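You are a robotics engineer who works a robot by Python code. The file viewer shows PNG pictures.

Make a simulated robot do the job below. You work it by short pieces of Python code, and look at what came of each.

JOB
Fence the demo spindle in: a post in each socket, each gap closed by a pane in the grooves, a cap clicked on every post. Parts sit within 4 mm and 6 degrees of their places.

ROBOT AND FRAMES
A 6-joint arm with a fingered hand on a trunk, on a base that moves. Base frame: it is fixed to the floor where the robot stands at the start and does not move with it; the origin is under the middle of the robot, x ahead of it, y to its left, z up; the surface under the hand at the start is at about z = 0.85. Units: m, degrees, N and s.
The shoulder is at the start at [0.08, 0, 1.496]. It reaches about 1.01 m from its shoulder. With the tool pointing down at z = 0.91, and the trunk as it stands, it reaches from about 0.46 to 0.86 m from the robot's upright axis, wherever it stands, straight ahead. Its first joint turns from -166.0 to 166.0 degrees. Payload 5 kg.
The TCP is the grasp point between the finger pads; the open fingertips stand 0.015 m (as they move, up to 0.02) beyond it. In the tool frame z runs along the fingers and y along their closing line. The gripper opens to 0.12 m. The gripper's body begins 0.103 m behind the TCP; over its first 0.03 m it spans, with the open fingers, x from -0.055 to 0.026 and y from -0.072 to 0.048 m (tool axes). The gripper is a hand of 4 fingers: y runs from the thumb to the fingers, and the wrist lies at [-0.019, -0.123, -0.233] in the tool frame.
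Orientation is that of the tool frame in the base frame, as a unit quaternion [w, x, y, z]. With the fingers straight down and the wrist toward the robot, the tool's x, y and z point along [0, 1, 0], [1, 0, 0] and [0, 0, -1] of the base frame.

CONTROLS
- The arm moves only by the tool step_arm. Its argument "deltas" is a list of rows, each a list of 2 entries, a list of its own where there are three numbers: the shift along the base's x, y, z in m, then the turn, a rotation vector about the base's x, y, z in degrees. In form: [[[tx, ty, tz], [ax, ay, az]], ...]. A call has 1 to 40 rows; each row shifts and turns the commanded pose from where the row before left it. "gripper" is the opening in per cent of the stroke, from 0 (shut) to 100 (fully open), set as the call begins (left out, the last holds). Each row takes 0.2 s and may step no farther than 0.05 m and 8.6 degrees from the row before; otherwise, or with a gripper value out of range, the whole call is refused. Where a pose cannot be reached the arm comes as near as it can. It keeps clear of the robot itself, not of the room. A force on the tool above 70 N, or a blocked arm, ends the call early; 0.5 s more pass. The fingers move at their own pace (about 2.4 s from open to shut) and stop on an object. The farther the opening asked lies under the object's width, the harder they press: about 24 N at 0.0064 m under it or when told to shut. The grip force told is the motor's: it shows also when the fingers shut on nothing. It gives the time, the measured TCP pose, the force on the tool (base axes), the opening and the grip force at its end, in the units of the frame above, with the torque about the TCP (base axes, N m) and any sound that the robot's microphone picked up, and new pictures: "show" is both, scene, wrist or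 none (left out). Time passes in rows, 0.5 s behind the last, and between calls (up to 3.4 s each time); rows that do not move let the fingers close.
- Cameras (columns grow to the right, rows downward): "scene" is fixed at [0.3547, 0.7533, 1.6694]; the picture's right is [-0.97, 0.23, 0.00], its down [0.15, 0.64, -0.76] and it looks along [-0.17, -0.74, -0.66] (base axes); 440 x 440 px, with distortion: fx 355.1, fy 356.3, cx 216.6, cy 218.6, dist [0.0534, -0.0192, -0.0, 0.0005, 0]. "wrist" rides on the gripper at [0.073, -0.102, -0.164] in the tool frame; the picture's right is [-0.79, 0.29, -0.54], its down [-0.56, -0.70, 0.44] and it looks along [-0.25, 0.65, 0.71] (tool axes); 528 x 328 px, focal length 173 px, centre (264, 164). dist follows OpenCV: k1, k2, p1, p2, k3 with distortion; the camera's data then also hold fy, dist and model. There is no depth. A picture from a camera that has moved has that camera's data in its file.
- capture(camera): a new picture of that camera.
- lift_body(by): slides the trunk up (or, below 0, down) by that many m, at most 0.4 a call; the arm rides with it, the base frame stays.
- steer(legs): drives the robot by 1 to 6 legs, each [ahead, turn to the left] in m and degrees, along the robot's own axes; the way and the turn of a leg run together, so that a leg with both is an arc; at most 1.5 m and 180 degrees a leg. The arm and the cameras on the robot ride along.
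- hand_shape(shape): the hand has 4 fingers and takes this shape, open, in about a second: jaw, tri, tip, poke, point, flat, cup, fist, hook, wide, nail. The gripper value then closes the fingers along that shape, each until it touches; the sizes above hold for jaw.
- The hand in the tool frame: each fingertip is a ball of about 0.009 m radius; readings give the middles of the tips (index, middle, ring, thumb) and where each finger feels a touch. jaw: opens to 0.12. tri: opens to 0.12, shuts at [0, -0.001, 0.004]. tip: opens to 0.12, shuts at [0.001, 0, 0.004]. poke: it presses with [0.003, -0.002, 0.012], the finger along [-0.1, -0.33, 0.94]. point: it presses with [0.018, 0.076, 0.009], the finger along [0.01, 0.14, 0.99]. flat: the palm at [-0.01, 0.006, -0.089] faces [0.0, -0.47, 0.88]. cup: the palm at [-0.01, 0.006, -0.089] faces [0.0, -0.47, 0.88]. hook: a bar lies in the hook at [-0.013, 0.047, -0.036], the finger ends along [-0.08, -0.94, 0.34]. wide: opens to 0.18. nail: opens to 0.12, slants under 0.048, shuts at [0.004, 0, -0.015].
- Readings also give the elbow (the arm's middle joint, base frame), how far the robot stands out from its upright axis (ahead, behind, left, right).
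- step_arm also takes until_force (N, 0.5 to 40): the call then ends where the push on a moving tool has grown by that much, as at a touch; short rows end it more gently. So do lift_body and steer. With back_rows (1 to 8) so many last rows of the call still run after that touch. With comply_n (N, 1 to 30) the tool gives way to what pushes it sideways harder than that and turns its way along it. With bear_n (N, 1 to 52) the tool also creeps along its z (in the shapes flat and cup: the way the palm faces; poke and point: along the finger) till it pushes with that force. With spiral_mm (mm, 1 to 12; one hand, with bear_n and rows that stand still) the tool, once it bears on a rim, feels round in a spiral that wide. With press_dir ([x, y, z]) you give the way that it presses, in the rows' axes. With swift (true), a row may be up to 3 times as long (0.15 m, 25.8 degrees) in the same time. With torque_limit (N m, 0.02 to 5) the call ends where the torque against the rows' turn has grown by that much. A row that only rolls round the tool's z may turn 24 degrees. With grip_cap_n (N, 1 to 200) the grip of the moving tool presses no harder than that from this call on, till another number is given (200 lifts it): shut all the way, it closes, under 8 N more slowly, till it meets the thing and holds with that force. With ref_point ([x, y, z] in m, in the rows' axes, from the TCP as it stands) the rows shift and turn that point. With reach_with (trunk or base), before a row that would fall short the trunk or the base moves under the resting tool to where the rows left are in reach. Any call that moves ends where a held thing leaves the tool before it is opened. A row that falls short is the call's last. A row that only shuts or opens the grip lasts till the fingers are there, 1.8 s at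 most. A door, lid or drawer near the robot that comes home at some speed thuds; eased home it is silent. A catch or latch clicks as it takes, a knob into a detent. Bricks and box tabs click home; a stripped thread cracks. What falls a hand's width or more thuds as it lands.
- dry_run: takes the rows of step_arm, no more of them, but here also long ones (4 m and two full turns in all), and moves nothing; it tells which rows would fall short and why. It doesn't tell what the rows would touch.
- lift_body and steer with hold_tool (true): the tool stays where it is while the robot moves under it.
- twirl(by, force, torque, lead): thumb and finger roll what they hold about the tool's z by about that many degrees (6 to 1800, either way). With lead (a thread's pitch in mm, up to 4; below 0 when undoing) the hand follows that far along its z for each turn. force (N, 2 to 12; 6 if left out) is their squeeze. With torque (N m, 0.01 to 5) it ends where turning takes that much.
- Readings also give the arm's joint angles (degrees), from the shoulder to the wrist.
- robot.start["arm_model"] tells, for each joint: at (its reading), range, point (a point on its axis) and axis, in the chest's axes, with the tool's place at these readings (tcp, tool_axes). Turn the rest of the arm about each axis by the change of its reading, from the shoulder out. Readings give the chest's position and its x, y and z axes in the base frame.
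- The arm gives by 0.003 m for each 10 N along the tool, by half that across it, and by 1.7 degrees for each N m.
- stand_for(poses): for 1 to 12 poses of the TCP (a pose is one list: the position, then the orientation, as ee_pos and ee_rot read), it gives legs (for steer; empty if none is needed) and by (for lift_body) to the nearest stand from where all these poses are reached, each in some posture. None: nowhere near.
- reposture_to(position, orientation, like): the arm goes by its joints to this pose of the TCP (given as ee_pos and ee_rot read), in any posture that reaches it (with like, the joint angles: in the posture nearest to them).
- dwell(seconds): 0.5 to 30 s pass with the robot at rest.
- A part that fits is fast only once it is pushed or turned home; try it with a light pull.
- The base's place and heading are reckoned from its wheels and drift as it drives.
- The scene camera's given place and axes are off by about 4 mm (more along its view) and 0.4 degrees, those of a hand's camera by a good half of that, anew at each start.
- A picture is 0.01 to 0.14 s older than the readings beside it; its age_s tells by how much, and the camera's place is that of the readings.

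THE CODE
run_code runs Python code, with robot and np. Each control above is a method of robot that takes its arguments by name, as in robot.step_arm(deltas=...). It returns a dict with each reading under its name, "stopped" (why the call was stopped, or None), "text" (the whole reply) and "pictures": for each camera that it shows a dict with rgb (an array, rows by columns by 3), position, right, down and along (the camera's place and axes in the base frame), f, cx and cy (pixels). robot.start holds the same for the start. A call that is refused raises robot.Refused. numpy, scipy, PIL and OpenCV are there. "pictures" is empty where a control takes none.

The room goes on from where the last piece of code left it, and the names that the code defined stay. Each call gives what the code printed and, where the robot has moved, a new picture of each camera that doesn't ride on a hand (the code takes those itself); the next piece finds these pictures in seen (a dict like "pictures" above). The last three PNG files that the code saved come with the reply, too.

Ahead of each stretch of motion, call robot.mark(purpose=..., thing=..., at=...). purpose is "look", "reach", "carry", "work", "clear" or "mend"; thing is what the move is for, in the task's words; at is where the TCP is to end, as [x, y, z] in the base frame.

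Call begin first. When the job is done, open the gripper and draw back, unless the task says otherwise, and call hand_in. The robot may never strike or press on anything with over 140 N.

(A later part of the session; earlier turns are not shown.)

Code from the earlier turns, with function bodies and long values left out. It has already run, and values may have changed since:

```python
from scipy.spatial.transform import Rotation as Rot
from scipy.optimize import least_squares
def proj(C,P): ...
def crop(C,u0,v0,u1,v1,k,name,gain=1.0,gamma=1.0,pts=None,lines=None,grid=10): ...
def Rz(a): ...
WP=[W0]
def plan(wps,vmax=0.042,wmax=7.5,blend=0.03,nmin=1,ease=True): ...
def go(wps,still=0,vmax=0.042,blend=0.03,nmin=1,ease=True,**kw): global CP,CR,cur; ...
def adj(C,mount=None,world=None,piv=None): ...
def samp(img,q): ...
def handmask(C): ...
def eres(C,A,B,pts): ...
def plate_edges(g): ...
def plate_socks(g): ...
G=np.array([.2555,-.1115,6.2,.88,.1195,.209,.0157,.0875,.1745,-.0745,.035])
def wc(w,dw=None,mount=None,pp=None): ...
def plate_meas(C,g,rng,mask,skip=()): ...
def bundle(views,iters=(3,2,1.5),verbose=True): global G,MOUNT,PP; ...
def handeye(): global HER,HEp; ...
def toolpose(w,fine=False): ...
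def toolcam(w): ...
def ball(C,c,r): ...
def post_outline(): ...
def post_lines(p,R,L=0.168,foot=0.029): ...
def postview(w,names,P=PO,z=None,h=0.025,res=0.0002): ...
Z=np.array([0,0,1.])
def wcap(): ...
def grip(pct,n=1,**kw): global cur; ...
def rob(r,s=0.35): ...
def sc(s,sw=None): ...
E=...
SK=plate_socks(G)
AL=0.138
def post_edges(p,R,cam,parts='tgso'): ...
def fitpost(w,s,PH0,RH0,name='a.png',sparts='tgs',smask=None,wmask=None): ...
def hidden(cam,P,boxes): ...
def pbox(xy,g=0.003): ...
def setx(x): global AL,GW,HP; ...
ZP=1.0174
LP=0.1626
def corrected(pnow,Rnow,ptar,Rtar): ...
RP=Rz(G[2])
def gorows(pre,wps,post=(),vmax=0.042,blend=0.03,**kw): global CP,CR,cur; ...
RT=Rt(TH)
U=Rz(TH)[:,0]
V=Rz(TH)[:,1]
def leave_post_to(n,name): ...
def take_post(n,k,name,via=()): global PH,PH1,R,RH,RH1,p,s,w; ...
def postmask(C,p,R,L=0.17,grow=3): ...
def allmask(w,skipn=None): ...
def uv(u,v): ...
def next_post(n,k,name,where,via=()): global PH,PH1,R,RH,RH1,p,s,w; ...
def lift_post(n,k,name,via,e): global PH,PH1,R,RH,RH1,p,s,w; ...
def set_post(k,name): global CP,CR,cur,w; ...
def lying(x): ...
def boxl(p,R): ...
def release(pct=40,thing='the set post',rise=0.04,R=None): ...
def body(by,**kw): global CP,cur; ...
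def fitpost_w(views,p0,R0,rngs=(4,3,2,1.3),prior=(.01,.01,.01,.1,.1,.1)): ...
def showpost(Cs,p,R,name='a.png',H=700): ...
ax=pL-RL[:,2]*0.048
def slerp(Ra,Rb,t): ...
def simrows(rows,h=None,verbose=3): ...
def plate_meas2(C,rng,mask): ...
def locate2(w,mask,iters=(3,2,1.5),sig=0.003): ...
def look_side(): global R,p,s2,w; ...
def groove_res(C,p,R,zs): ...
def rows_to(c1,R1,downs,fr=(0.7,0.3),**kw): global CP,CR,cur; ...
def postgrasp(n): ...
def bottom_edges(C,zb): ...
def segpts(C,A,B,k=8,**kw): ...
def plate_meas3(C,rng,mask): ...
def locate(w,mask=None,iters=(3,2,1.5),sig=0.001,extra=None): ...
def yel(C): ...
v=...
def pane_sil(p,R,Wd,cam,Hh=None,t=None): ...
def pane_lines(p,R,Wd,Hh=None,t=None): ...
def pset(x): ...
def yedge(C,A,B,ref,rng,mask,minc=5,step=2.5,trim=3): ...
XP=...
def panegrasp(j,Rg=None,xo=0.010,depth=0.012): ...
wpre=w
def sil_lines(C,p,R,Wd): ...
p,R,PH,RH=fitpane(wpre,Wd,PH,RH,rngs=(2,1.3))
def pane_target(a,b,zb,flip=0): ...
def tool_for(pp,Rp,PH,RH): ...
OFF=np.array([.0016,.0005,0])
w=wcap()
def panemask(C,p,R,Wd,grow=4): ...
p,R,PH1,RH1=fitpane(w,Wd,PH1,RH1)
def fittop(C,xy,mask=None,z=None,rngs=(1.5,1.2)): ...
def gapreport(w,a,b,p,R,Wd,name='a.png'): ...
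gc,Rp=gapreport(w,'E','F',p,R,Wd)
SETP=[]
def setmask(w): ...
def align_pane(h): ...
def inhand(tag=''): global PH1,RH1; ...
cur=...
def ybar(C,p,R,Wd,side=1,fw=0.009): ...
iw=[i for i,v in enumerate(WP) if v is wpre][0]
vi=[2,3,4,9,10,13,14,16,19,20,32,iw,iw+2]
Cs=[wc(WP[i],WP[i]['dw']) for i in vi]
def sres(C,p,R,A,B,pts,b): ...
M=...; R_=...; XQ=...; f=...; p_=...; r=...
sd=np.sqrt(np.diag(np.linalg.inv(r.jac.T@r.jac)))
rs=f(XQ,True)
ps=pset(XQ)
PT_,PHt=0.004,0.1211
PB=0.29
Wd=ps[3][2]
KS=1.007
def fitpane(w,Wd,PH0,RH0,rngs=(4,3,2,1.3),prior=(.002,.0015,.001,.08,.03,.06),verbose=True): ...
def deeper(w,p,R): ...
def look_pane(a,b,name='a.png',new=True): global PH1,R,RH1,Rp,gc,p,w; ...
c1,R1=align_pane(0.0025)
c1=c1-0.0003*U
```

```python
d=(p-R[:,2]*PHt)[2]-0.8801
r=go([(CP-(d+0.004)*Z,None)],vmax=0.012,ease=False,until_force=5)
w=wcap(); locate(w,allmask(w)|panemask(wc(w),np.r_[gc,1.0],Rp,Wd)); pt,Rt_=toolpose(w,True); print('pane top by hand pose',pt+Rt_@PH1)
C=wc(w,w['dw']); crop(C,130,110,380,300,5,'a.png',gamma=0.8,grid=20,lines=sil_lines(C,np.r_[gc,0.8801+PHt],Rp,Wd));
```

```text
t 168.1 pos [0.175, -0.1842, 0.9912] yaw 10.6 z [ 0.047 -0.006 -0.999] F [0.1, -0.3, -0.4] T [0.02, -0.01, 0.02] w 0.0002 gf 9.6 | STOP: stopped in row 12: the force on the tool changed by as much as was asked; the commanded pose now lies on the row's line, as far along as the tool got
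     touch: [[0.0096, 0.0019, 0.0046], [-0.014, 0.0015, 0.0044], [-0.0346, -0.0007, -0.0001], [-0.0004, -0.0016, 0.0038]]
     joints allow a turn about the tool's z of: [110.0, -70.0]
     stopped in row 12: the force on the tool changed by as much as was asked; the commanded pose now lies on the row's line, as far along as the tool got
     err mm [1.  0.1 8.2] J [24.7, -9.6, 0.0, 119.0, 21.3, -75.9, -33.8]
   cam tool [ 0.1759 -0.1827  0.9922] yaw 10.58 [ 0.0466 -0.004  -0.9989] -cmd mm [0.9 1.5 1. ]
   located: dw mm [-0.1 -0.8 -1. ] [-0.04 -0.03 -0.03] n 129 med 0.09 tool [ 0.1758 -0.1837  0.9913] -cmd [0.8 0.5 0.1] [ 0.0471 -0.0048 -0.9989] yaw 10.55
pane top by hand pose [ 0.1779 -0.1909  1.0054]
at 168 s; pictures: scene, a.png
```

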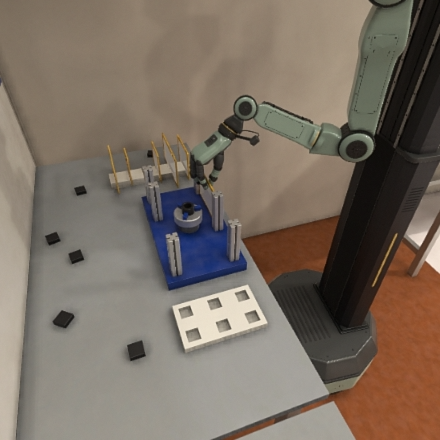

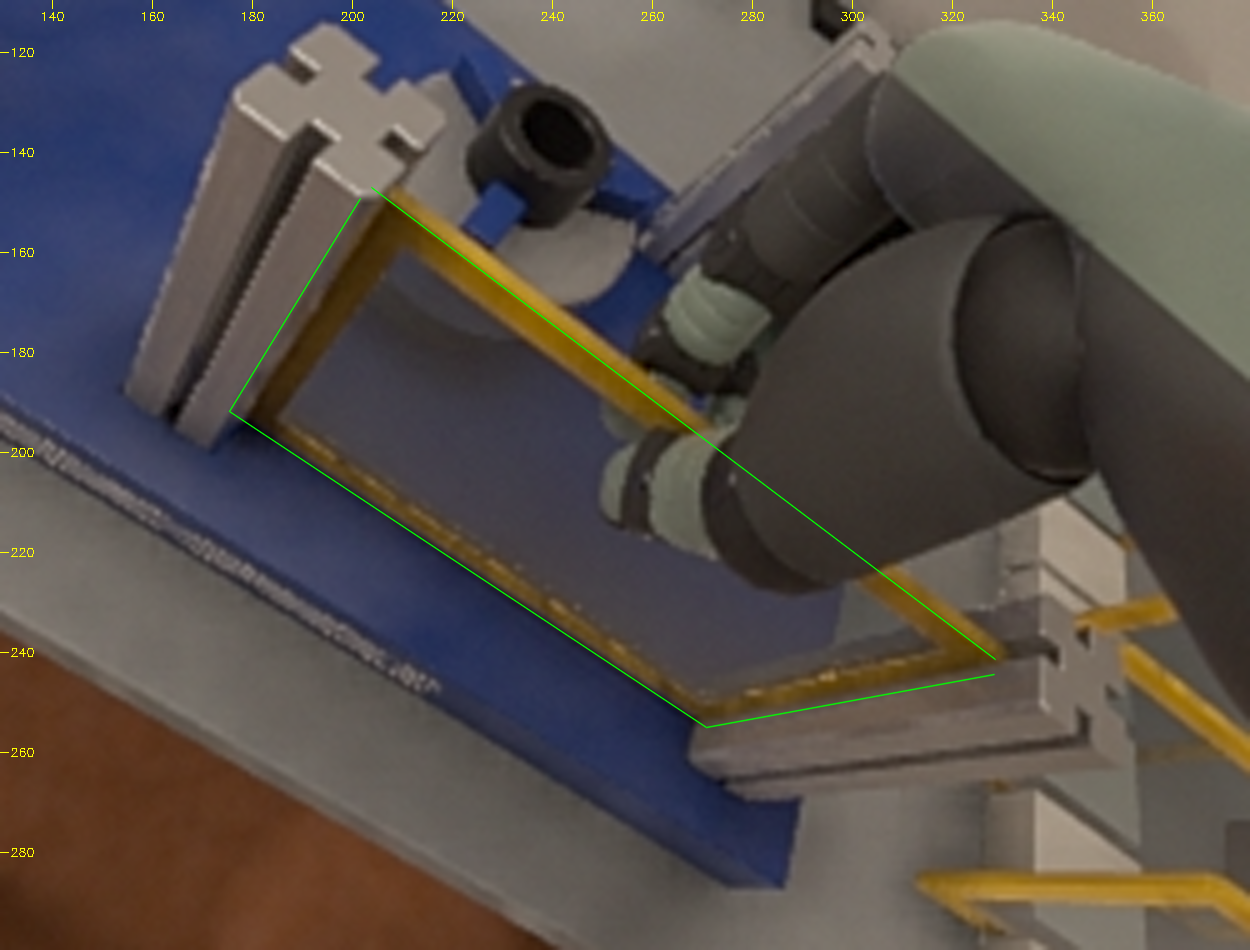

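```python
robot.mark(purpose='work',thing='press the 19 cm pane home',at=(CP-0.004*Z).tolist())
go([(CP-0.004*Z,None)],vmax=0.002,ease=False,still=2)
w=wcap(); locate(w,allmask(w)|panemask(wc(w),np.r_[gc,1.0],Rp,Wd)); pt,Rt_=toolpose(w,True); print('pane top by hand pose',pt+Rt_@PH1)
C=wc(w,w['dw']); Ls=sil_lines(C,np.r_[gc,0.8801+PHt],Rp,Wd)+sum([post_lines(np.r_[SK[k],ZP],RP,LP,LP-AL)[::2] for k in 'EF'],[])
crop(C,140,105,370,285,6,'a.png',gamma=0.8,grid=20,lines=Ls);
```

```text
t 169.2 pos [0.1742, -0.1846, 0.9915] yaw 10.5 z [ 0.05  -0.008 -0.999] F [-0.1, 0.2, 7.4] T [-0.01, 0.0, 0.02] w 0.0002 gf 9.9 | STOP: None
     mean force: [-0.16, 0.91, 7.57]
     touch: [[0.009, 0.0015, 0.0047], [-0.0143, -0.0007, 0.0037], [-0.035, -0.0011, -0.0003], [0.0005, -0.0034, 0.004]]
     joints allow a turn about the tool's z of: [110.0, -70.0]
     err mm [-0.8 -0.4  4.3] J [24.7, -9.8, 0.0, 118.9, 21.4, -75.3, -34.0]
   cam tool [ 0.175  -0.1835  0.9913] yaw 10.64 [ 0.0529 -0.0063 -0.9986] -cmd mm [0.  0.7 4.1]
   located: dw mm [ 0.2 -0.3 -0.8] [ 0.   -0.02 -0.09] n 127 med 0.07 tool [ 0.1751 -0.184   0.9906] -cmd [0.1 0.2 3.4] [ 0.0533 -0.0063 -0.9986] yaw 10.54
pane top by hand pose [ 0.1771 -0.1912  1.0047]
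at 169 s; pictures: scene, a.png
```

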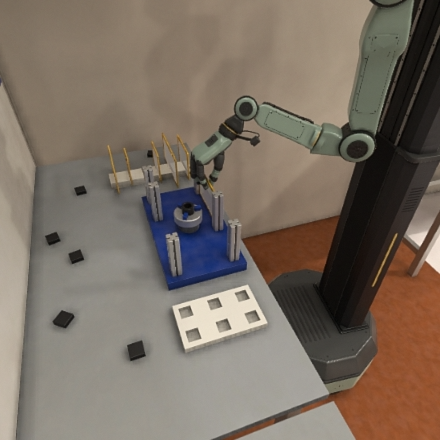

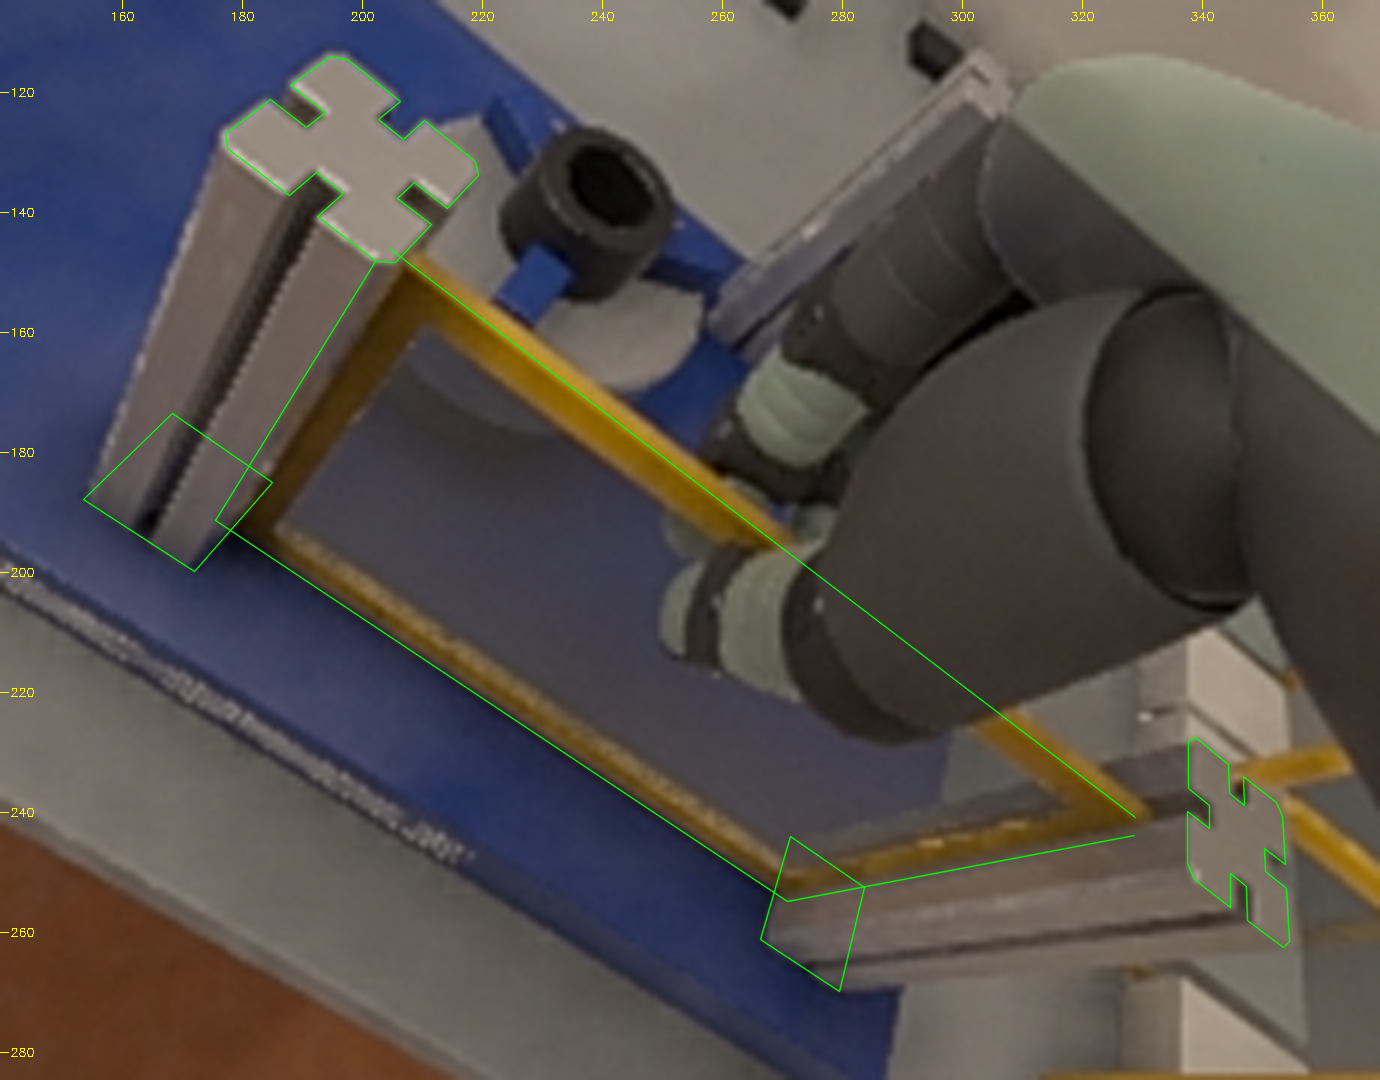

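```python
def prof(C,A,B,ref,n=30):
    a,b=proj(C,[A,B]); d=(b-a)/np.linalg.norm(b-a); nr=np.array([-d[1],d[0]])
    if (proj(C,ref)[0]-a)@nr>0: nr=-nr
    s_=np.arange(-8,4.01,0.5); q=proj(C,np.linspace(A,B,n))
    return s_,np.mean([samp(C['rgb'].astype(np.float32),x+s_[:,None]*nr) for x in q],0),nr
import matplotlib; matplotlib.use('Agg'); import matplotlib.pyplot as plt
fig,ax=plt.subplots(2,3,figsize=(16,9)); ax=ax.ravel()
v=WP[iw+3]; C=wc(v,v['dw']); p_,R_,_,_=fitpane(v,Wd,np.array([-0.0064,0.0026,-0.0133]),RH1)
for k,(A,B,n) in enumerate(pane_sil(p_,R_,Wd,C['position'])):
    t0,t1={'T':(.8,.93),'B':(.3,.7),'L':(.3,.9),'R':(.4,.9)}[n]
    s_,pr,nr=prof(C,p_+R_@(A+t0*(B-A)),p_+R_@(A+t1*(B-A)),p_+R_@[0,0,-.06])
    for c,col in enumerate('rgb'): ax[k].plot(s_,pr[:,c],col)
    ax[k].plot(s_,pr@[.3,.59,.11],'k'); ax[k].plot(s_,pr@[.35,.65,-1],'y'); ax[k].set_title(n+str(nr)); ax[k].grid()
v=WP[4]; C=wc(v,v['dw']); E=plate_edges(G)
for k,j in ((4,0),(5,3)):
    A,B,ref,n=E[j]; t0,t1=(.2,.8) if j==0 else (.75,.95)
    s_,pr,nr=prof(C,A+t0*(B-A),A+t1*(B-A),ref)
    for c,col in enumerate('rgb'): ax[k].plot(s_,pr[:,c],col)
    ax[k].plot(s_,pr@[.3,.59,.11],'k'); ax[k].plot(s_,pr@[.35,.65,-1],'y'); ax[k].set_title(n+str(nr)); ax[k].grid()
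plt.tight_layout(); plt.savefig('a.png',dpi=85)
```

```text
Traceback (most recent call last):
  File "code80", line 7, in <module>
    import matplotlib; matplotlib.use('Agg'); import matplotlib.pyplot as plt
    ^^^^^^^^^^^^^^^^^
ModuleNotFoundError: No module named 'matplotlib'
at 169 s; pictures: none, as the robot has not moved
```

```python
def pp_(tag,s_,pr,nr):
    k=(s_>=-3)&(s_<=3)
    print(tag,nr.round(2)); print('  s  ',s_[k]); print('  lum',(pr@[.3,.59,.11])[k].round(0)); print('  yel',(pr@[.35,.65,-1])[k].round(0)); print('  R  ',pr[k,0].round(0)); print('  B  ',pr[k,2].round(0))
v=WP[iw+3]; C=wc(v,v['dw']); p_,R_,_,_=fitpane(v,Wd,np.array([-0.0064,0.0026,-0.0133]),RH1)
for k,(A,B,n) in enumerate(pane_sil(p_,R_,Wd,C['position'])):
    t0,t1={'T':(.8,.93),'B':(.3,.7),'L':(.3,.9),'R':(.4,.9)}[n]
    pp_(n,*prof(C,p_+R_@(A+t0*(B-A)),p_+R_@(A+t1*(B-A)),p_+R_@[0,0,-.06]))
v=WP[4]; C=wc(v,v['dw']); E=plate_edges(G)
for j,(t0,t1) in ((0,(.2,.8)),(3,(.75,.95)),(1,(.1,.6))):
    A,B,ref,n=E[j]; pp_(n,*prof(C,A+t0*(B-A),A+t1*(B-A),ref))
```

```text
dx mm [ 0.2 -0.2 -0.4] rot [ 1.34 -0.06 -0.67] T:-0.1 T:0.1 B:-0.0 B:0.1 L:0.0 L:0.0 R:-0.0 R:-0.0 PH [-0.0062  0.0024 -0.0137]
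T [ 0.6 -0.8]
  s   [-3.  -2.5 -2.  -1.5 -1.  -0.5  0.   0.5  1.   1.5  2.   2.5  3. ]
  lum [106. 123. 136. 141. 141. 140. 136. 126. 116. 110. 109. 110. 110.]
  yel [115. 122. 126. 124. 117. 104.  86.  65.  47.  31.  21.  15.  12.]
  R   [150. 168. 182. 187. 185. 180. 170. 153. 136. 125. 120. 118. 117.]
  B   [ 4. 14. 25. 31. 38. 49. 60. 68. 74. 83. 91. 96. 99.]
B [-0.54  0.84]
  s   [-3.  -2.5 -2.  -1.5 -1.  -0.5  0.   0.5  1.   1.5  2.   2.5  3. ]
  lum [97. 99. 97. 95. 95. 95. 88. 72. 57. 48. 46. 47. 48.]
  yel [ 67.  75.  79.  77.  68.  54.  35.  14.  -4. -19. -29. -34. -37.]
  R   [128. 133. 133. 132. 130. 125. 112.  89.  66.  51.  44.  41.  40.]
  B   [38. 33. 28. 27. 35. 47. 57. 60. 61. 65. 72. 77. 80.]
L [-0.86 -0.52]
  s   [-3.  -2.5 -2.  -1.5 -1.  -0.5  0.   0.5  1.   1.5  2.   2.5  3. ]
  lum [92. 93. 93. 93. 95. 98. 97. 85. 68. 54. 47. 46. 47.]
  yel [101.  99.  96.  89.  78.  61.  40.  16.  -7. -25. -39. -48. -52.]
  R   [134. 134. 134. 133. 133. 131. 123. 104.  78.  55.  42.  36.  34.]
  B   [ 4.  5.  8. 14. 26. 44. 62. 71. 74. 76. 82. 88. 93.]
R [0.22 0.98]
  s   [-3.  -2.5 -2.  -1.5 -1.  -0.5  0.   0.5  1.   1.5  2.   2.5  3. ]
  lum [97. 97. 97. 97. 97. 98. 98. 97. 94. 92. 92. 93. 92.]
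  yel [91. 91. 91. 90. 89. 87. 84. 81. 78. 73. 68. 61. 54.]
  R   [137. 137. 137. 137. 137. 137. 137. 135. 130. 127. 124. 122. 119.]
  B   [17. 17. 17. 18. 19. 21. 24. 25. 25. 27. 32. 39. 45.]
P0 [-0.82 -0.57]
  s   [-3.  -2.5 -2.  -1.5 -1.  -0.5  0.   0.5  1.   1.5  2.   2.5  3. ]
  lum [62. 62. 61. 60. 60. 65. 75. 86. 92. 93. 92. 92. 93.]
  yel [-39. -38. -37. -34. -29. -22. -14.  -7.  -0.   4.   7.   8.   9.]
  R   [53. 53. 53. 53. 55. 61. 74. 87. 94. 96. 96. 97. 97.]
  B   [96. 96. 94. 90. 86. 84. 88. 92. 92. 89. 86. 85. 85.]
P3 [ 0.53 -0.85]
  s   [-3.  -2.5 -2.  -1.5 -1.  -0.5  0.   0.5  1.   1.5  2.   2.5  3. ]
  lum [ 51.  50.  48.  47.  49.  59.  76.  93. 102. 104. 104. 104. 104.]
  yel [-50. -49. -47. -43. -37. -29. -19.  -9.  -1.   5.   8.  10.  11.]
  R   [ 38.  37.  37.  37.  41.  53.  74.  94. 105. 108. 109. 109. 110.]
  B   [ 95.  93.  90.  86.  82.  84.  93. 102. 103. 100.  96.  95.  95.]
P1 [-0.37  0.93]
  s   [-3.  -2.5 -2.  -1.5 -1.  -0.5  0.   0.5  1.   1.5  2.   2.5  3. ]
  lum [63. 63. 62. 61. 60. 61. 67. 77. 81. 81. 81. 81. 81.]
  yel [-39. -39. -38. -36. -32. -26. -19. -11.  -4.   1.   4.   6.   7.]
  R   [54. 54. 54. 54. 54. 57. 65. 77. 82. 84. 84. 85. 85.]
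  B   [97. 97. 96. 93. 89. 84. 84. 86. 85. 80. 77. 75. 75.]
at 169 s; pictures: none, as the robot has not moved
```

```python
SETP.append(('E','F')); ZT=0.9769
def track_off(w,a=0.6):
    global OFF
    OFF=toolpose(w,True)[0]-w['cmd'][0]
def fetch_pane(j,name,Rg=None,xo=0.010,depth=0.012,rise=0.05,via=None):
    global Wd,PH,RH,PH1,RH1,w,p,R
    Rg=RT if Rg is None else Rg
    g=ps[j][0]+xo*V-depth*Z-0.0012*U-OFF
    go([(CP+rise*Z,None)],vmax=0.022)
    robot.mark(purpose='reach',thing=name,at=g.tolist())
    d=g-CP; d[2]=0; d/=np.linalg.norm(d)
    wps=[(np.r_[CP[:2],1.075]+0.02*d,CR)]+(via or [])+[(np.r_[g[:2],1.075]-0.03*d,Rg),(np.r_[g[:2],1.03],Rg),(np.r_[g[:2],g[2]+0.036],Rg)]
    rows,_,_=plan(wps+[(g,Rg)]); t=robot.dry_run(deltas=rows)['text']
    if not t.startswith('every'): print(t); return False
    r=gorows([],wps,post=[-0.012*Z,-0.012*Z,-0.008*Z,-0.004*Z],blend=0.025,gripper=22)
    w=wcap(); locate(w,allmask(w)|setmask(w)); pt,Rt_=toolpose(w,True)
    Wd=ps[j][2]; PH=Rt_.T@(ps[j][0]-pt); RH=Rt_.T@ps[j][1]; print('pane in tool',PH)
    p,R,PH1,RH1=fitpane(w,Wd,PH,RH,rngs=(2,1.3))
    if r['stopped'] or abs(PH1[1]-.0015)>0.003: print('CHECK'); return False
    r=grip(0,grip_cap_n=10)
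    return True
def lift_pane(name,at):
    global w,p,R,PH1,RH1
    robot.mark(purpose='carry',thing=name,at=at)
    r=go([(CP+0.06*Z,None)],vmax=0.016)
    w=wcap(); print(cur['fingertips']); locate(w,allmask(w)|setmask(w)); p,R,PH1,RH1=fitpane(w,Wd,PH1,RH1,rngs=(6,4,3,2,1.3))
    print('yaw %.2f tilt %.2f inplane %.2f'%tuple(np.degrees([RH1[1,1],RH1[1,2],RH1[0,2]])))
    C=wc(w,w['dw']); crop(C,130,100,380,300,5,'b.png',gamma=0.8,grid=20,lines=sil_lines(C,p,R,Wd))
OFF=np.array([.0008,.0005,0])
if release(pct=22,thing='the set pane',rise=0.05):
    if fetch_pane(5,'23 cm pane'): lift_pane('23 cm pane to the long far gap',np.r_[(SK['B']+SK['C'])/2,0.99].tolist())
```

```text
t 171.8 pos [0.1741, -0.1846, 0.9919] yaw 10.5 z [ 0.049 -0.007 -0.999] F [-0.8, 0.1, -0.5] T [0.04, -0.03, 0.02] w 0.0245 gf 0.0 | STOP: None
     mean force: [-0.23, 0.02, 0.37]
     joints allow a turn about the tool's z of: [110.0, -70.0]
     tips [[0.0077, 0.0225, 0.0043], [-0.015, 0.0218, 0.0042], [-0.0362, 0.0232, 0.0004], [0.0001, -0.0232, 0.0041]]
t 172.9 pos [0.1742, -0.1849, 1.0357] yaw 10.6 z [ 0.042 -0.006 -0.999] F [0.9, 0.6, 1.5] T [0.01, -0.01, 0.0] w 0.0245 gf 0.1 | STOP: None
     joints allow a turn about the tool's z of: [100.0, -60.0]
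     err mm [-0.8 -0.7 -1.5] J [24.8, -7.6, 0.0, 125.2, 20.8, -83.7, -30.9]
t 176.2 pos [0.2679, -0.4729, 0.9648] yaw 6.8 z [-0.007 -0.005 -1.   ] F [-0.1, -0.1, 0.1] T [0.01, 0.02, -0.02] w 0.0245 gf 0.1 | STOP: None
     joints allow a turn about the tool's z of: [150.0, -50.0]
     err mm [-0.9 -0.9 -0.1] J [47.5, 26.0, 0.0, 70.0, 29.8, -74.4, -56.3]
   cam tool [ 0.2682 -0.4731  0.964 ] yaw 6.83 [-0.0066 -0.0033 -1.    ] -cmd mm [-0.6 -1.1 -0.9]
   located: dw mm [0.5 0.3 0.6] [ 0.04 -0.06  0.  ] n 63 med 0.05 tool [ 0.2689 -0.4727  0.9647] -cmd [ 0.1 -0.6 -0.2] [-0.0055 -0.0026 -1.    ] yaw 6.84
pane in tool [-0.009   0.002  -0.0122]
   dx mm [ 0.3 -0.7 -0.1] rot [-0.42 -0.13  0.16] T:0.0 T:0.0 B:0.0 B:0.0 L:0.0 L:0.0 R:-0.0 R:0.0 PH [-0.0087  0.0012 -0.0123]
t 177.7 pos [0.268, -0.4731, 0.9648] yaw 6.8 z [-0.007 -0.005 -1.   ] F [-0.4, 0.1, 0.0] T [-0.01, -0.02, 0.02] w 0.0013 gf 9.9 | STOP: None
     mean force: [-0.04, -0.21, 0.16]
     touch: [[0.0075, 0.0002, 0.0047], -, [-0.0359, 0.0001, 0.0011], [-0.0003, -0.0041, 0.0029]]
     joints allow a turn about the tool's z of: [150.0, -50.0]
     tips [[0.0089, 0.007, 0.0054], [-0.0137, 0.0096, 0.0039], [-0.0359, 0.0067, 0.0005], [-0.0002, -0.0124, 0.0031]]
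t 179.3 pos [0.2662, -0.4713, 1.0243] yaw 6.8 z [-0.007 -0.005 -1.   ] F [-0.3, 0.3, -1.3] T [-0.01, 0.01, -0.01] w 0.0 gf 9.9 | STOP: None
     touch: [[0.0072, 0.0015, 0.0054], [-0.0135, 0.0008, 0.0039], [-0.0349, -0.0008, 0.001], [-0.0007, -0.0034, 0.0046]]
     joints allow a turn about the tool's z of: [170.0, -60.0]
     err mm [-2.6  0.7 -0.6] J [47.5, 26.5, 0.0, 79.3, 28.8, -82.8, -51.4]
   cam tool [ 0.268  -0.4714  1.0251] yaw 6.81 [-0.0051 -0.0044 -1.    ] -cmd mm [-0.8  0.6  0.2]
[[0.0079, 0.008, 0.0053], [-0.0137, 0.0077, 0.0034], [-0.0352, 0.0058, 0.0014], [0.0003, -0.0111, 0.0027]]
   located: dw mm [ 0.2 -0.2  0.1] [-0.02 -0.02 -0.01] n 45 med 0.04 tool [ 0.2682 -0.4717  1.0252] -cmd [-0.6  0.3  0.4] [-0.0048 -0.0047 -1.    ] yaw 6.80
   dx mm [ 0.4 -1.   0.2] rot [1.03 0.22 2.72] T:0.1 T:0.1 B:-0.0 B:0.0 L:-0.0 L:0.0 R:-0.1 R:0.0 PH [-0.0083  0.0002 -0.0121]
yaw 3.09 tilt 0.72 inplane -0.21
at 179 s; pictures: scene, b.png
```

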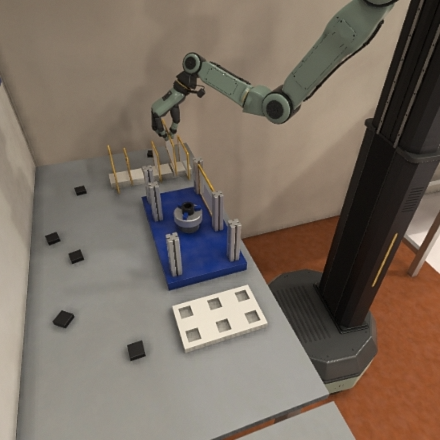

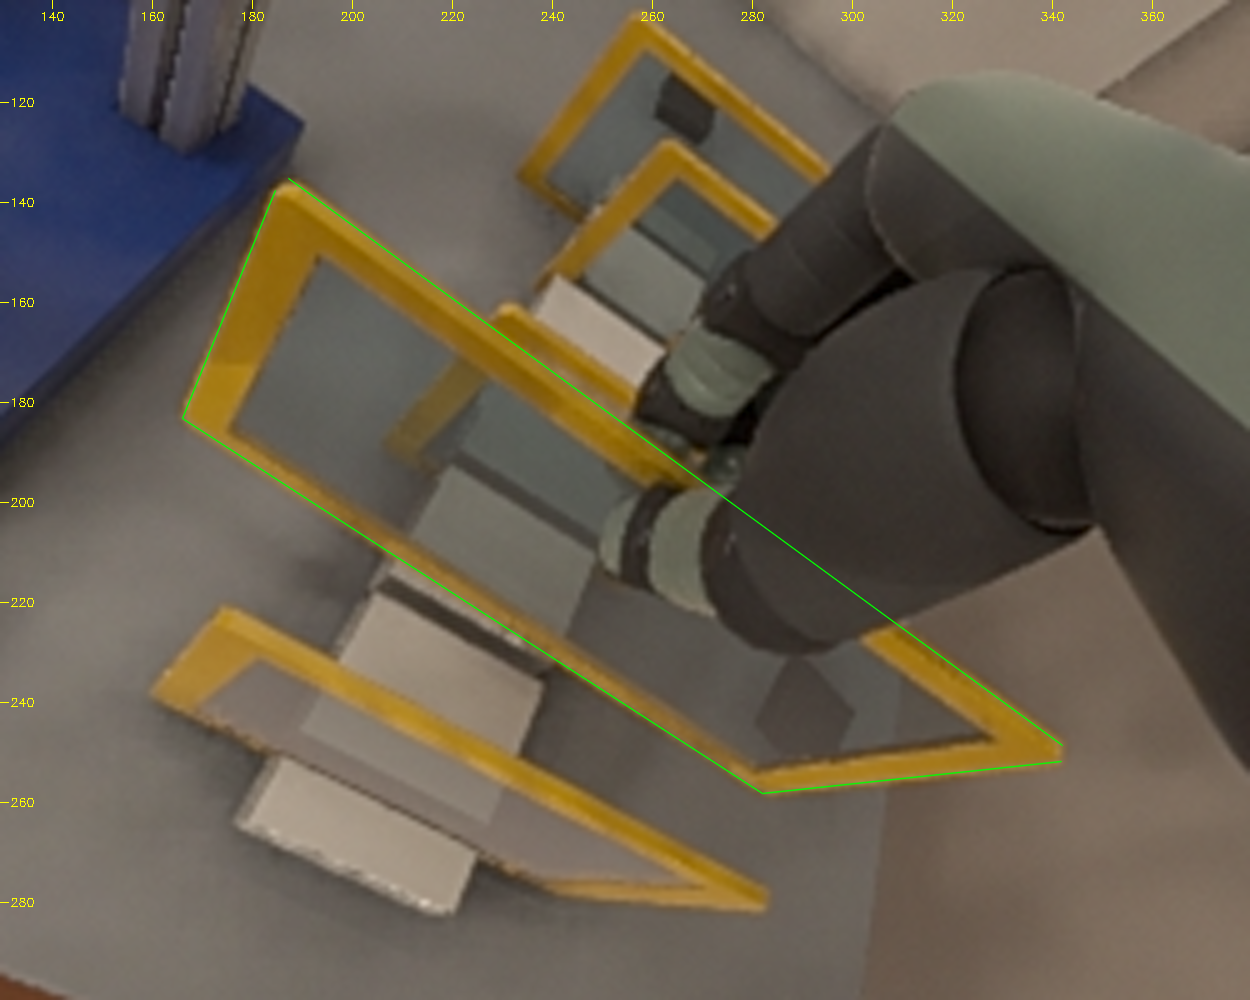

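```python
def carry_pane(a,b,flip=0,h=0.009,top=1.158,via=None,ztop=0.016):
    pp,Rp_=pane_target(a,b,ZP+h,flip); tp_,Rtp=tool_for(pp,Rp_,PH1,RH1); print(tp_)
    d=tp_-CP; d[2]=0; d/=np.linalg.norm(d)
    wps=[(np.r_[CP[:2],1.125],CR),(np.r_[CP[:2],top]+0.045*d,CR)]+(via or [])+[(tp_-OFF+ztop*Z-0.02*d,Rtp),(tp_-OFF,Rtp)]
    rows,_,_=plan(wps,blend=0.018); t=robot.dry_run(deltas=rows)['text']
    o=simrows(rows,verbose=0); print('J6 min',min(q[5] for _,_,q,_ in o).round(1),'elbow max',max(q[3] for _,_,q,_ in o).round(1))
    # lowest clearance of the pane's lower edge over the fence
    cl=1
    for p_,R_,q,_ in o:
        for s_ in np.linspace(-.5,.5,9):
            c=p_+OFF+R_@(PH1+RH1@[0,s_*Wd,-PHt]); d_=c[:2]-G[:2]
            if abs(d_@U[:2])<.115 and abs(d_@V[:2])<.205: cl=min(cl,c[2]-ZP)
    print('least clearance mm %.1f'%(cl*1e3))
    if not t.startswith('every') or cl<h-0.003: print(t); return False
    go(wps,blend=0.018); look_pane(a,b); return True
OFF=np.array([.0005,.0005,.0002])
carry_pane('B','C')
```

```text
[ 0.3363 -0.0431  1.1353]
J6 min -100.4 elbow max 115.4
least clearance mm 9.0
t 182.8 pos [0.3341, -0.0428, 1.1357] yaw 9.8 z [ 0.008 -0.006 -1.   ] F [-1.1, -0.3, -0.2] T [0.02, 0.0, -0.01] w 0.0 gf 9.7 | STOP: None
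     touch: [[0.0079, 0.0006, 0.0043], [-0.014, -0.0002, 0.0034], [-0.0348, -0.0011, 0.0004], [0.0003, -0.0033, 0.0043]]
     joints allow a turn about the tool's z of: [80.0, -80.0]
     err mm [-1.7  0.8  0.6] J [-1.8, 18.1, 0.0, 112.6, 4.2, -93.4, -5.9]
   cam tool [ 0.335  -0.0421  1.1353] yaw 10.01 [ 0.0077 -0.0047 -1.    ] -cmd mm [-0.8  1.5  0.2]
   located: dw mm [ 0.8 -0.1 -0.4] [ 0.03 -0.07  0.  ] n 62 med 0.05 tool [ 0.336  -0.0421  1.135 ] -cmd [ 0.2  1.5 -0.1] [ 0.009  -0.0042 -1.    ] yaw 10.01
   dx mm [-0.5  0.3 -0.1] rot [0.57 0.25 0.24] T:-0.0 T:0.0 B:0.0 B:0.0 L:-0.0 L:0.0 R:-0.1 R:0.1 PH [-0.0088  0.0005 -0.0122]
   post B off u,v mm -0.1 -0.2 yaw 6.4 10
   post C off u,v mm -0.7 -0.3 yaw 6.3 14
   corner at C across -0.1 along(+outward) 0.3 height over top 7.1
   corner at B across -0.5 along(+outward) -0.7 height over top 6.7
   pane up axis [0.0146 0.0001 0.9999]
at 183 s; pictures: scene, a.png
```

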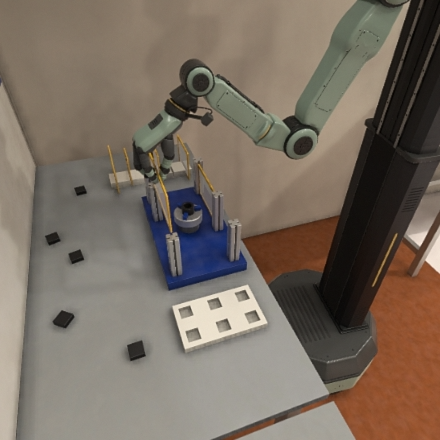

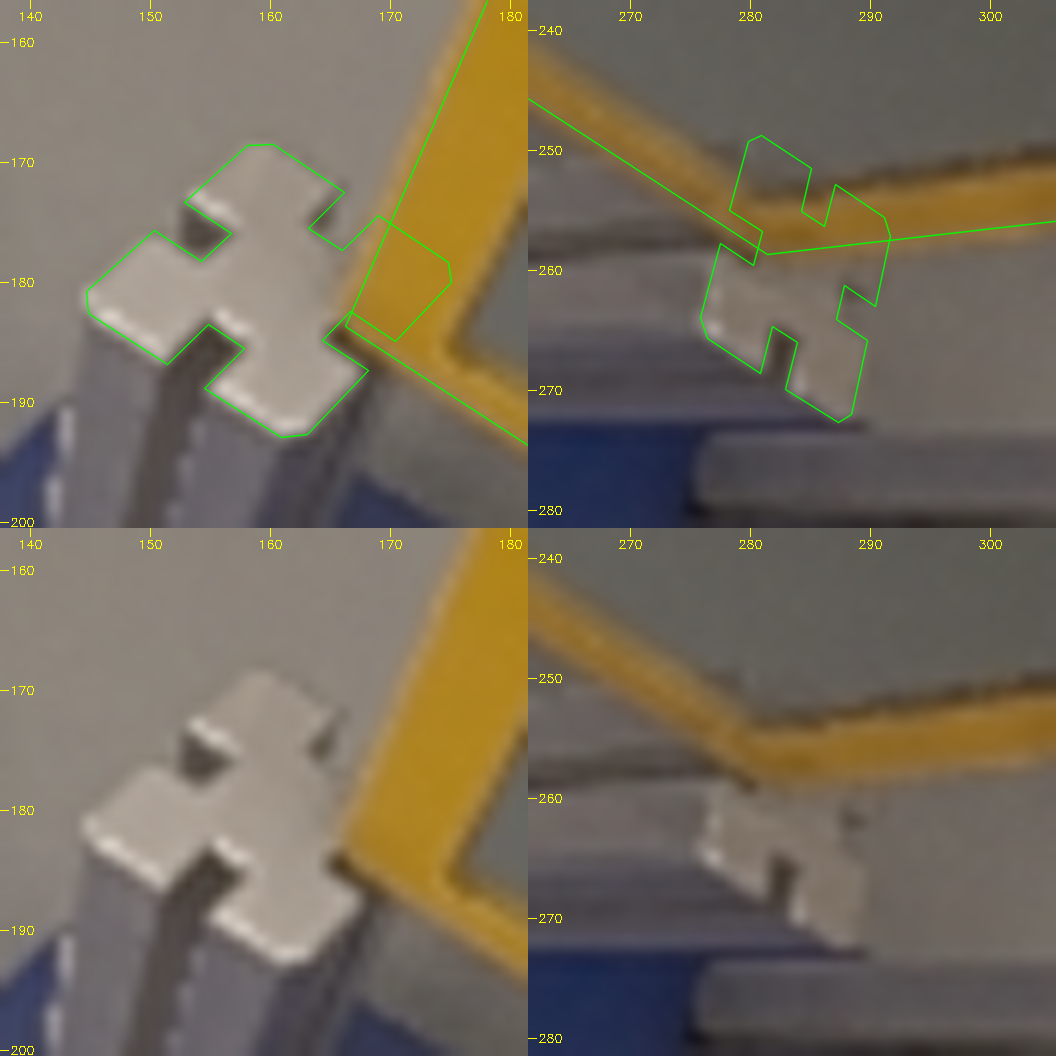

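```python
def enter(c1,R1,h):
    n=int(np.ceil((h+0.009)/0.003)); r=rows_to(c1,R1,[(h+0.009)/n]*n,until_force=3); return not r['stopped']
def slide(a,b,name):
    """both corners are in: right the pane and slide it down to the plate"""
    global w
    bot=p-R[:,2]*PHt; d=bot[2]-0.8801
    top=p; ttar=np.r_[gc,top[2]]+0.0004*Rp[:,0]*np.sign(Rp[:,0]@CR[:,1])
    c1,R1=corrected(top,R,ttar,Rp)
    r=go([(c1-0.03*Z,R1),(c1-(d-0.012)*Z,R1)],vmax=0.014,blend=0.005)
    if r['stopped'] or abs(r['contact_force'][2]+0.7)>3.5: print('CHECK'); return False
    robot.mark(purpose='work',thing='press the '+name+' home',at=(CP-0.012*Z).tolist())
    r=go([(CP-0.0135*Z,None)],vmax=0.004,ease=False,still=2)
    w=wcap(); locate(w,allmask(w)|setmask(w)|panemask(wc(w),np.r_[gc,1.0],Rp,Wd)); pt,Rt_=toolpose(w,True); top=pt+Rt_@PH1; print('pane top by hand pose',top)
    C=wc(w,w['dw']); Ls=sil_lines(C,np.r_[gc,0.8801+PHt],Rp,Wd)
    crop(C,120,90,390,310,5,'b.png',gamma=0.8,grid=20,lines=Ls)
    return top[2]<1.0062
ok=enter(CP+0.0003*U,CR,0.007); look_pane('B','C')
```

```text
t 184.7 pos [0.3345, -0.0444, 1.1183] yaw 9.8 z [ 0.008 -0.006 -1.   ] F [0.4, -0.2, -0.1] T [-0.04, -0.01, 0.01] w 0.0 gf 9.9 | STOP: None
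     touch: [[0.0079, 0.0021, 0.0046], [-0.0142, 0.0005, 0.0045], [-0.0353, -0.0019, 0.0003], [-0.0004, -0.003, 0.0037]]
     joints allow a turn about the tool's z of: [80.0, -80.0]
   cam tool [ 0.3343 -0.0422  1.1179] yaw 10.04 [ 0.0099 -0.0057 -0.9999] -cmd mm [-1.8  1.4 -1.2]
   located: dw mm [ 0.  -0.  -0.1] [ 0.    0.   -0.01] n 48 med 0.07 tool [ 0.3343 -0.0422  1.1178] -cmd [-1.8  1.3 -1.3] [ 0.0099 -0.0056 -0.9999] yaw 10.03
   dx mm [ 0.9  0.1 -0.7] rot [ 0.42 -5.65  0.79] T:0.0 T:0.0 B:0.0 B:0.0 L:-0.1 L:0.1 R:0.1 R:0.1 PH [-0.0079  0.0007 -0.0129]
   post B off u,v mm -0.9 -1.1 yaw 7.0 6
   post C off u,v mm -1.8 -0.2 yaw 6.3 19
   corner at C across 0.7 along(+outward) -11.5 height over top -20.2
   corner at B across -3.1 along(+outward) 9.0 height over top 2.3
   pane up axis [0.0044 0.0996 0.995 ]
at 185 s; pictures: scene, a.png
```

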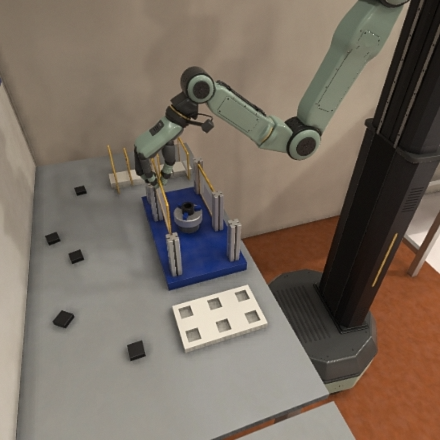

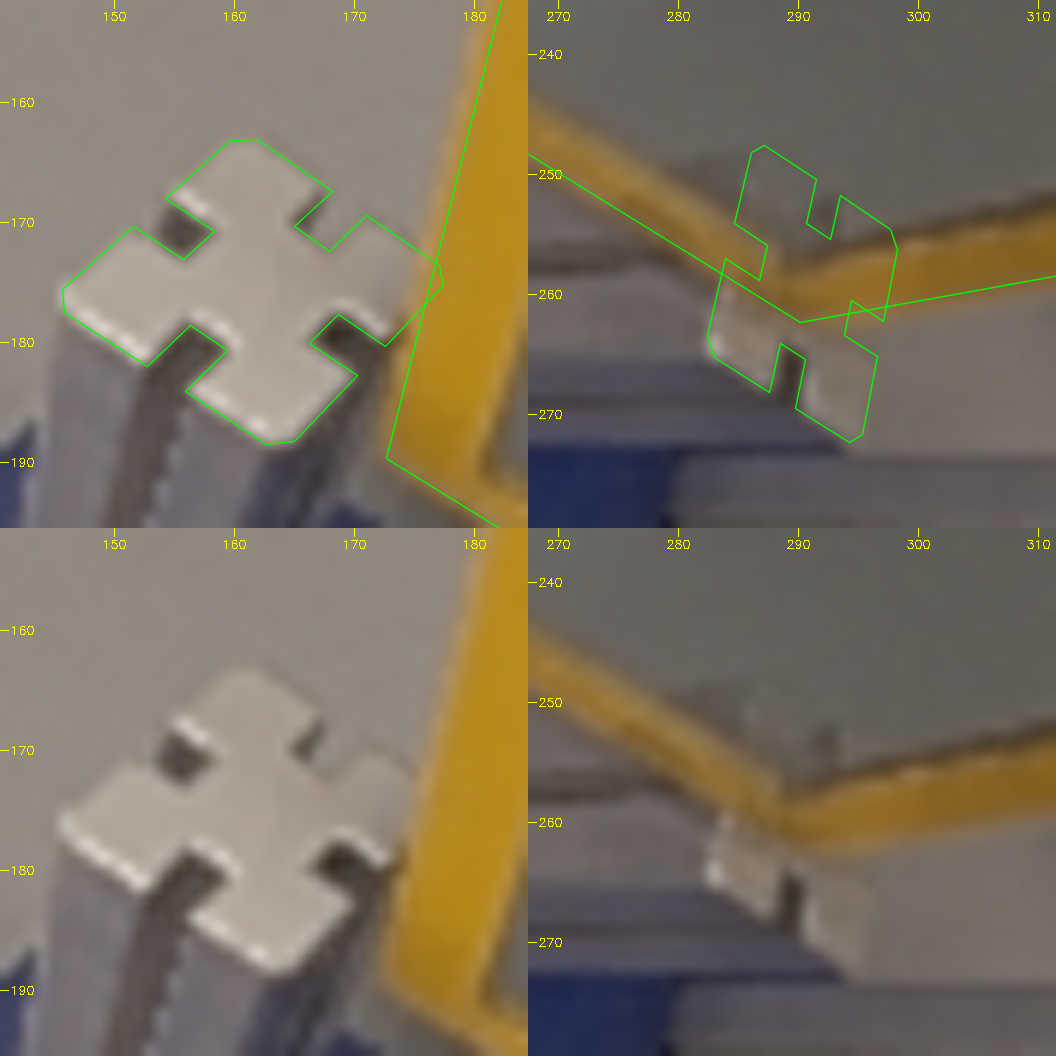

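```python
KS=1.0; HX=0.004
robot.mark(purpose='mend',thing='23 cm pane, caught on a post top',at=[0.335,-0.04,1.135])
look_pane('B','C',new=False,name=None)
bot=p-R[:,2]*PHt
c2,R2=corrected(bot,R,np.r_[gc,ZP+HX+0.0035],Rp)
ca,Ra=corrected(bot,R,np.r_[bot[:2],ZP+HX+0.007],Rp)
print((ca-CP)*1e3,(c2-CP)*1e3,np.degrees(Rot.from_matrix(R2@CR.T).as_rotvec()))
gorows([0.004*Z],[(ca,Ra),(c2+0.003*Z,R2),(c2,R2)],vmax=0.006,blend=0.002)
look_pane('B','C')
```

```text
dx mm [ 0.2  0.  -0. ] rot [ 0.   -0.11  0.05] T:-0.0 T:0.0 B:0.1 B:0.0 L:-0.0 L:0.0 R:0.0 R:0.1 PH [-0.0077  0.0007 -0.013 ]
   post B off u,v mm -0.9 -1.1 yaw 7.0 6
   post C off u,v mm -1.8 -0.2 yaw 6.3 19
   corner at C across 0.1 along(+outward) -11.0 height over top -18.5
   corner at B across -4.0 along(+outward) 8.5 height over top 4.5
   pane up axis [0.0042 0.1015 0.9948]
[ -0.6042 -11.1507  19.3941] [ 0.1592 -1.2717 15.8941] [ 5.8283 -0.1866  1.0611]
t 186.8 pos [0.3341, -0.045, 1.1343] yaw 10.6 z [ 0.011  0.1   -0.995] F [0.9, -1.3, -1.8] T [-0.01, 0.03, 0.01] w 0.0 gf 9.6 | STOP: None
     touch: [[0.0084, 0.0011, 0.0047], [-0.0135, 0.0004, 0.0046], [-0.0349, -0.0009, -0.0011], [-0.0021, -0.0032, 0.0036]]
     joints allow a turn about the tool's z of: [80.0, -80.0]
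     err mm [-2.2 -0.2 -0.7] J [1.9, 17.5, 0.0, 112.1, 11.6, -92.2, -5.6]
   cam tool [ 0.3349 -0.0455  1.1345] yaw 10.66 [ 0.0097  0.1004 -0.9949] -cmd mm [-1.3 -0.7 -0.5]
   located: dw mm [ 0.2  0.2 -0.5] [ 0.05 -0.01  0.  ] n 54 med 0.07 tool [ 0.3351 -0.0451  1.134 ] -cmd [-1.1 -0.3 -1. ] [ 0.0098  0.1013 -0.9948] yaw 10.66
   dx mm [-0.6 -0.   0.3] rot [ 0.29  2.5  -0.64] T:-0.0 T:0.0 B:0.1 B:0.0 L:0.0 L:0.0 R:-0.1 R:0.1 PH [-0.0084  0.0007 -0.0127]
   post B off u,v mm 0.1 -0.5 yaw 6.9 11
   post C off u,v mm -0.6 -0.3 yaw 6.7 13
   corner at C across -2.8 along(+outward) 2.7 height over top 13.0
   corner at B across -0.8 along(+outward) -3.6 height over top 1.9
   pane up axis [ 0.0153 -0.047   0.9988]
at 187 s; pictures: scene, a.png
```

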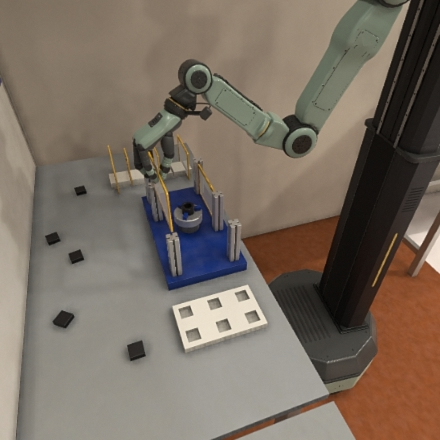

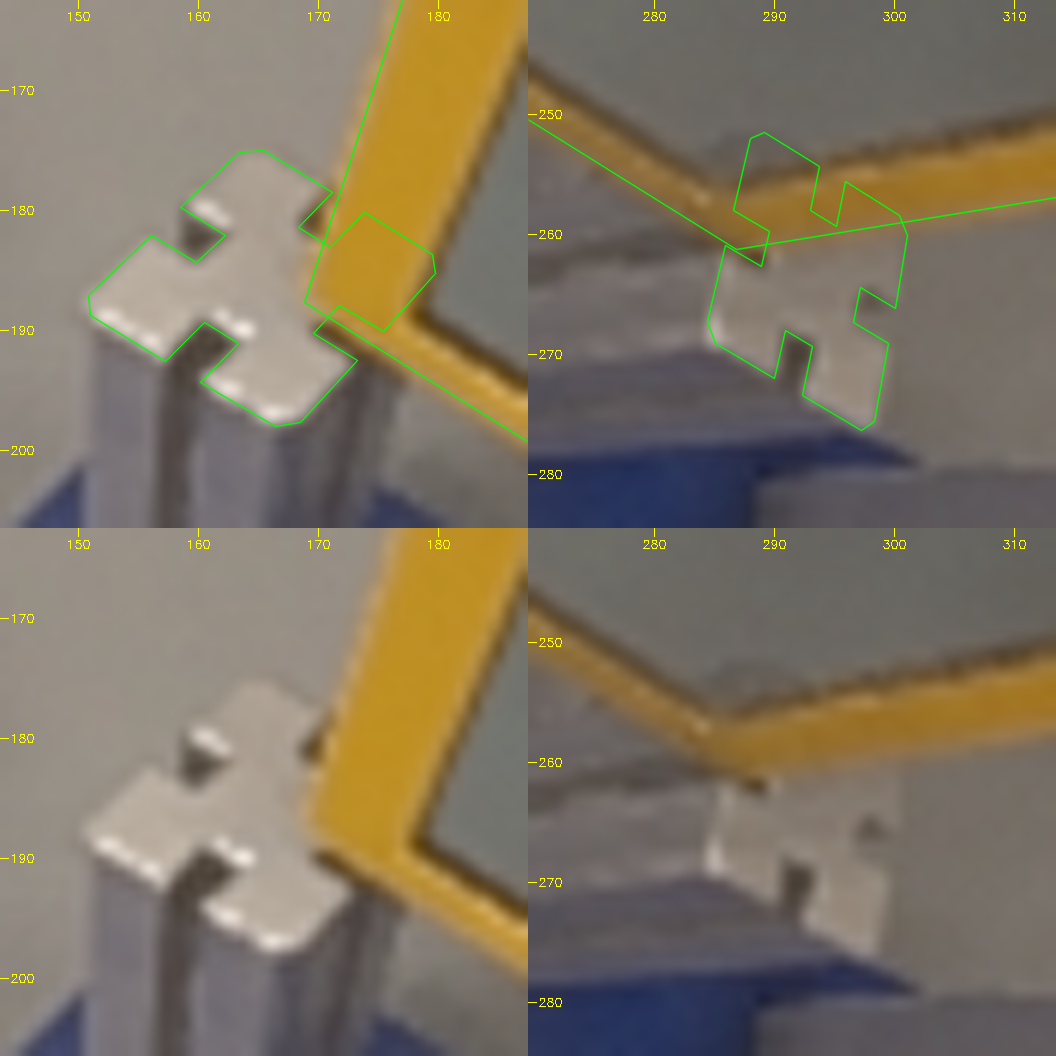

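```python
def align2(hL,hR,acr=(0,0),tiltfrac=1.0):
    """target: true heights of the +y and -y corners over the post tops"""
    ang=np.arcsin((hL-hR)/Wd); Rtar=Rp@Rot.from_rotvec([ang,0,0]).as_matrix()
    return corrected(p-R[:,2]*PHt,R,np.r_[gc,ZP+HX+(hL+hR)/2],Rtar)
c1,R1=align2(0.003,-0.003); print((c1-CP)*1e3,np.degrees(Rot.from_matrix(R1@CR.T).as_rotvec()))
go([(c1,R1)],nmin=3,ease=False)
look_pane('B','C')
```

```text
[ 0.8906 -0.61   -3.597 ] [-1.2073 -0.6827 -0.5027]
t 187.7 pos [0.3354, -0.0434, 1.1304] yaw 10.2 z [ 0.026  0.075 -0.997] F [0.2, 0.0, -1.6] T [0.0, -0.01, -0.01] w 0.0 gf 10.4 | STOP: None
     touch: [[0.0076, 0.0013, 0.005], [-0.0142, 0.0, 0.0042], [-0.0349, -0.0001, -0.0003], [-0.001, -0.0037, 0.0033]]
     joints allow a turn about the tool's z of: [80.0, -80.0]
     err mm [-1.8  2.  -1. ] J [1.0, 16.9, 0.0, 112.3, 9.8, -90.9, -5.7]
   cam tool [ 0.3361 -0.0449  1.1313] yaw 10.29 [ 0.0254  0.075  -0.9969] -cmd mm [-1.   0.5 -0.1]
   located: dw mm [ 0.2  0.2 -0.6] [ 0.06 -0.01 -0.  ] n 56 med 0.06 tool [ 0.3364 -0.0446  1.1307] -cmd [-0.7  0.9 -0.7] [ 0.0255  0.076  -0.9968] yaw 10.29
   dx mm [0. 0. 0.] rot [0.27 0.49 0.1 ] T:-0.0 T:0.0 B:0.1 B:0.0 L:-0.0 L:0.1 R:-0.1 R:0.1 PH [-0.0084  0.0007 -0.0127]
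   post B off u,v mm 0.3 -0.8 yaw 7.2 11
   post C off u,v mm -0.6 -0.3 yaw 6.7 15
   corner at C across 0.2 along(+outward) 1.3 height over top 7.7
   corner at B across 0.1 along(+outward) -2.3 height over top 0.9
   pane up axis [ 0.0062 -0.0294  0.9995]
at 188 s; pictures: scene, a.png
```

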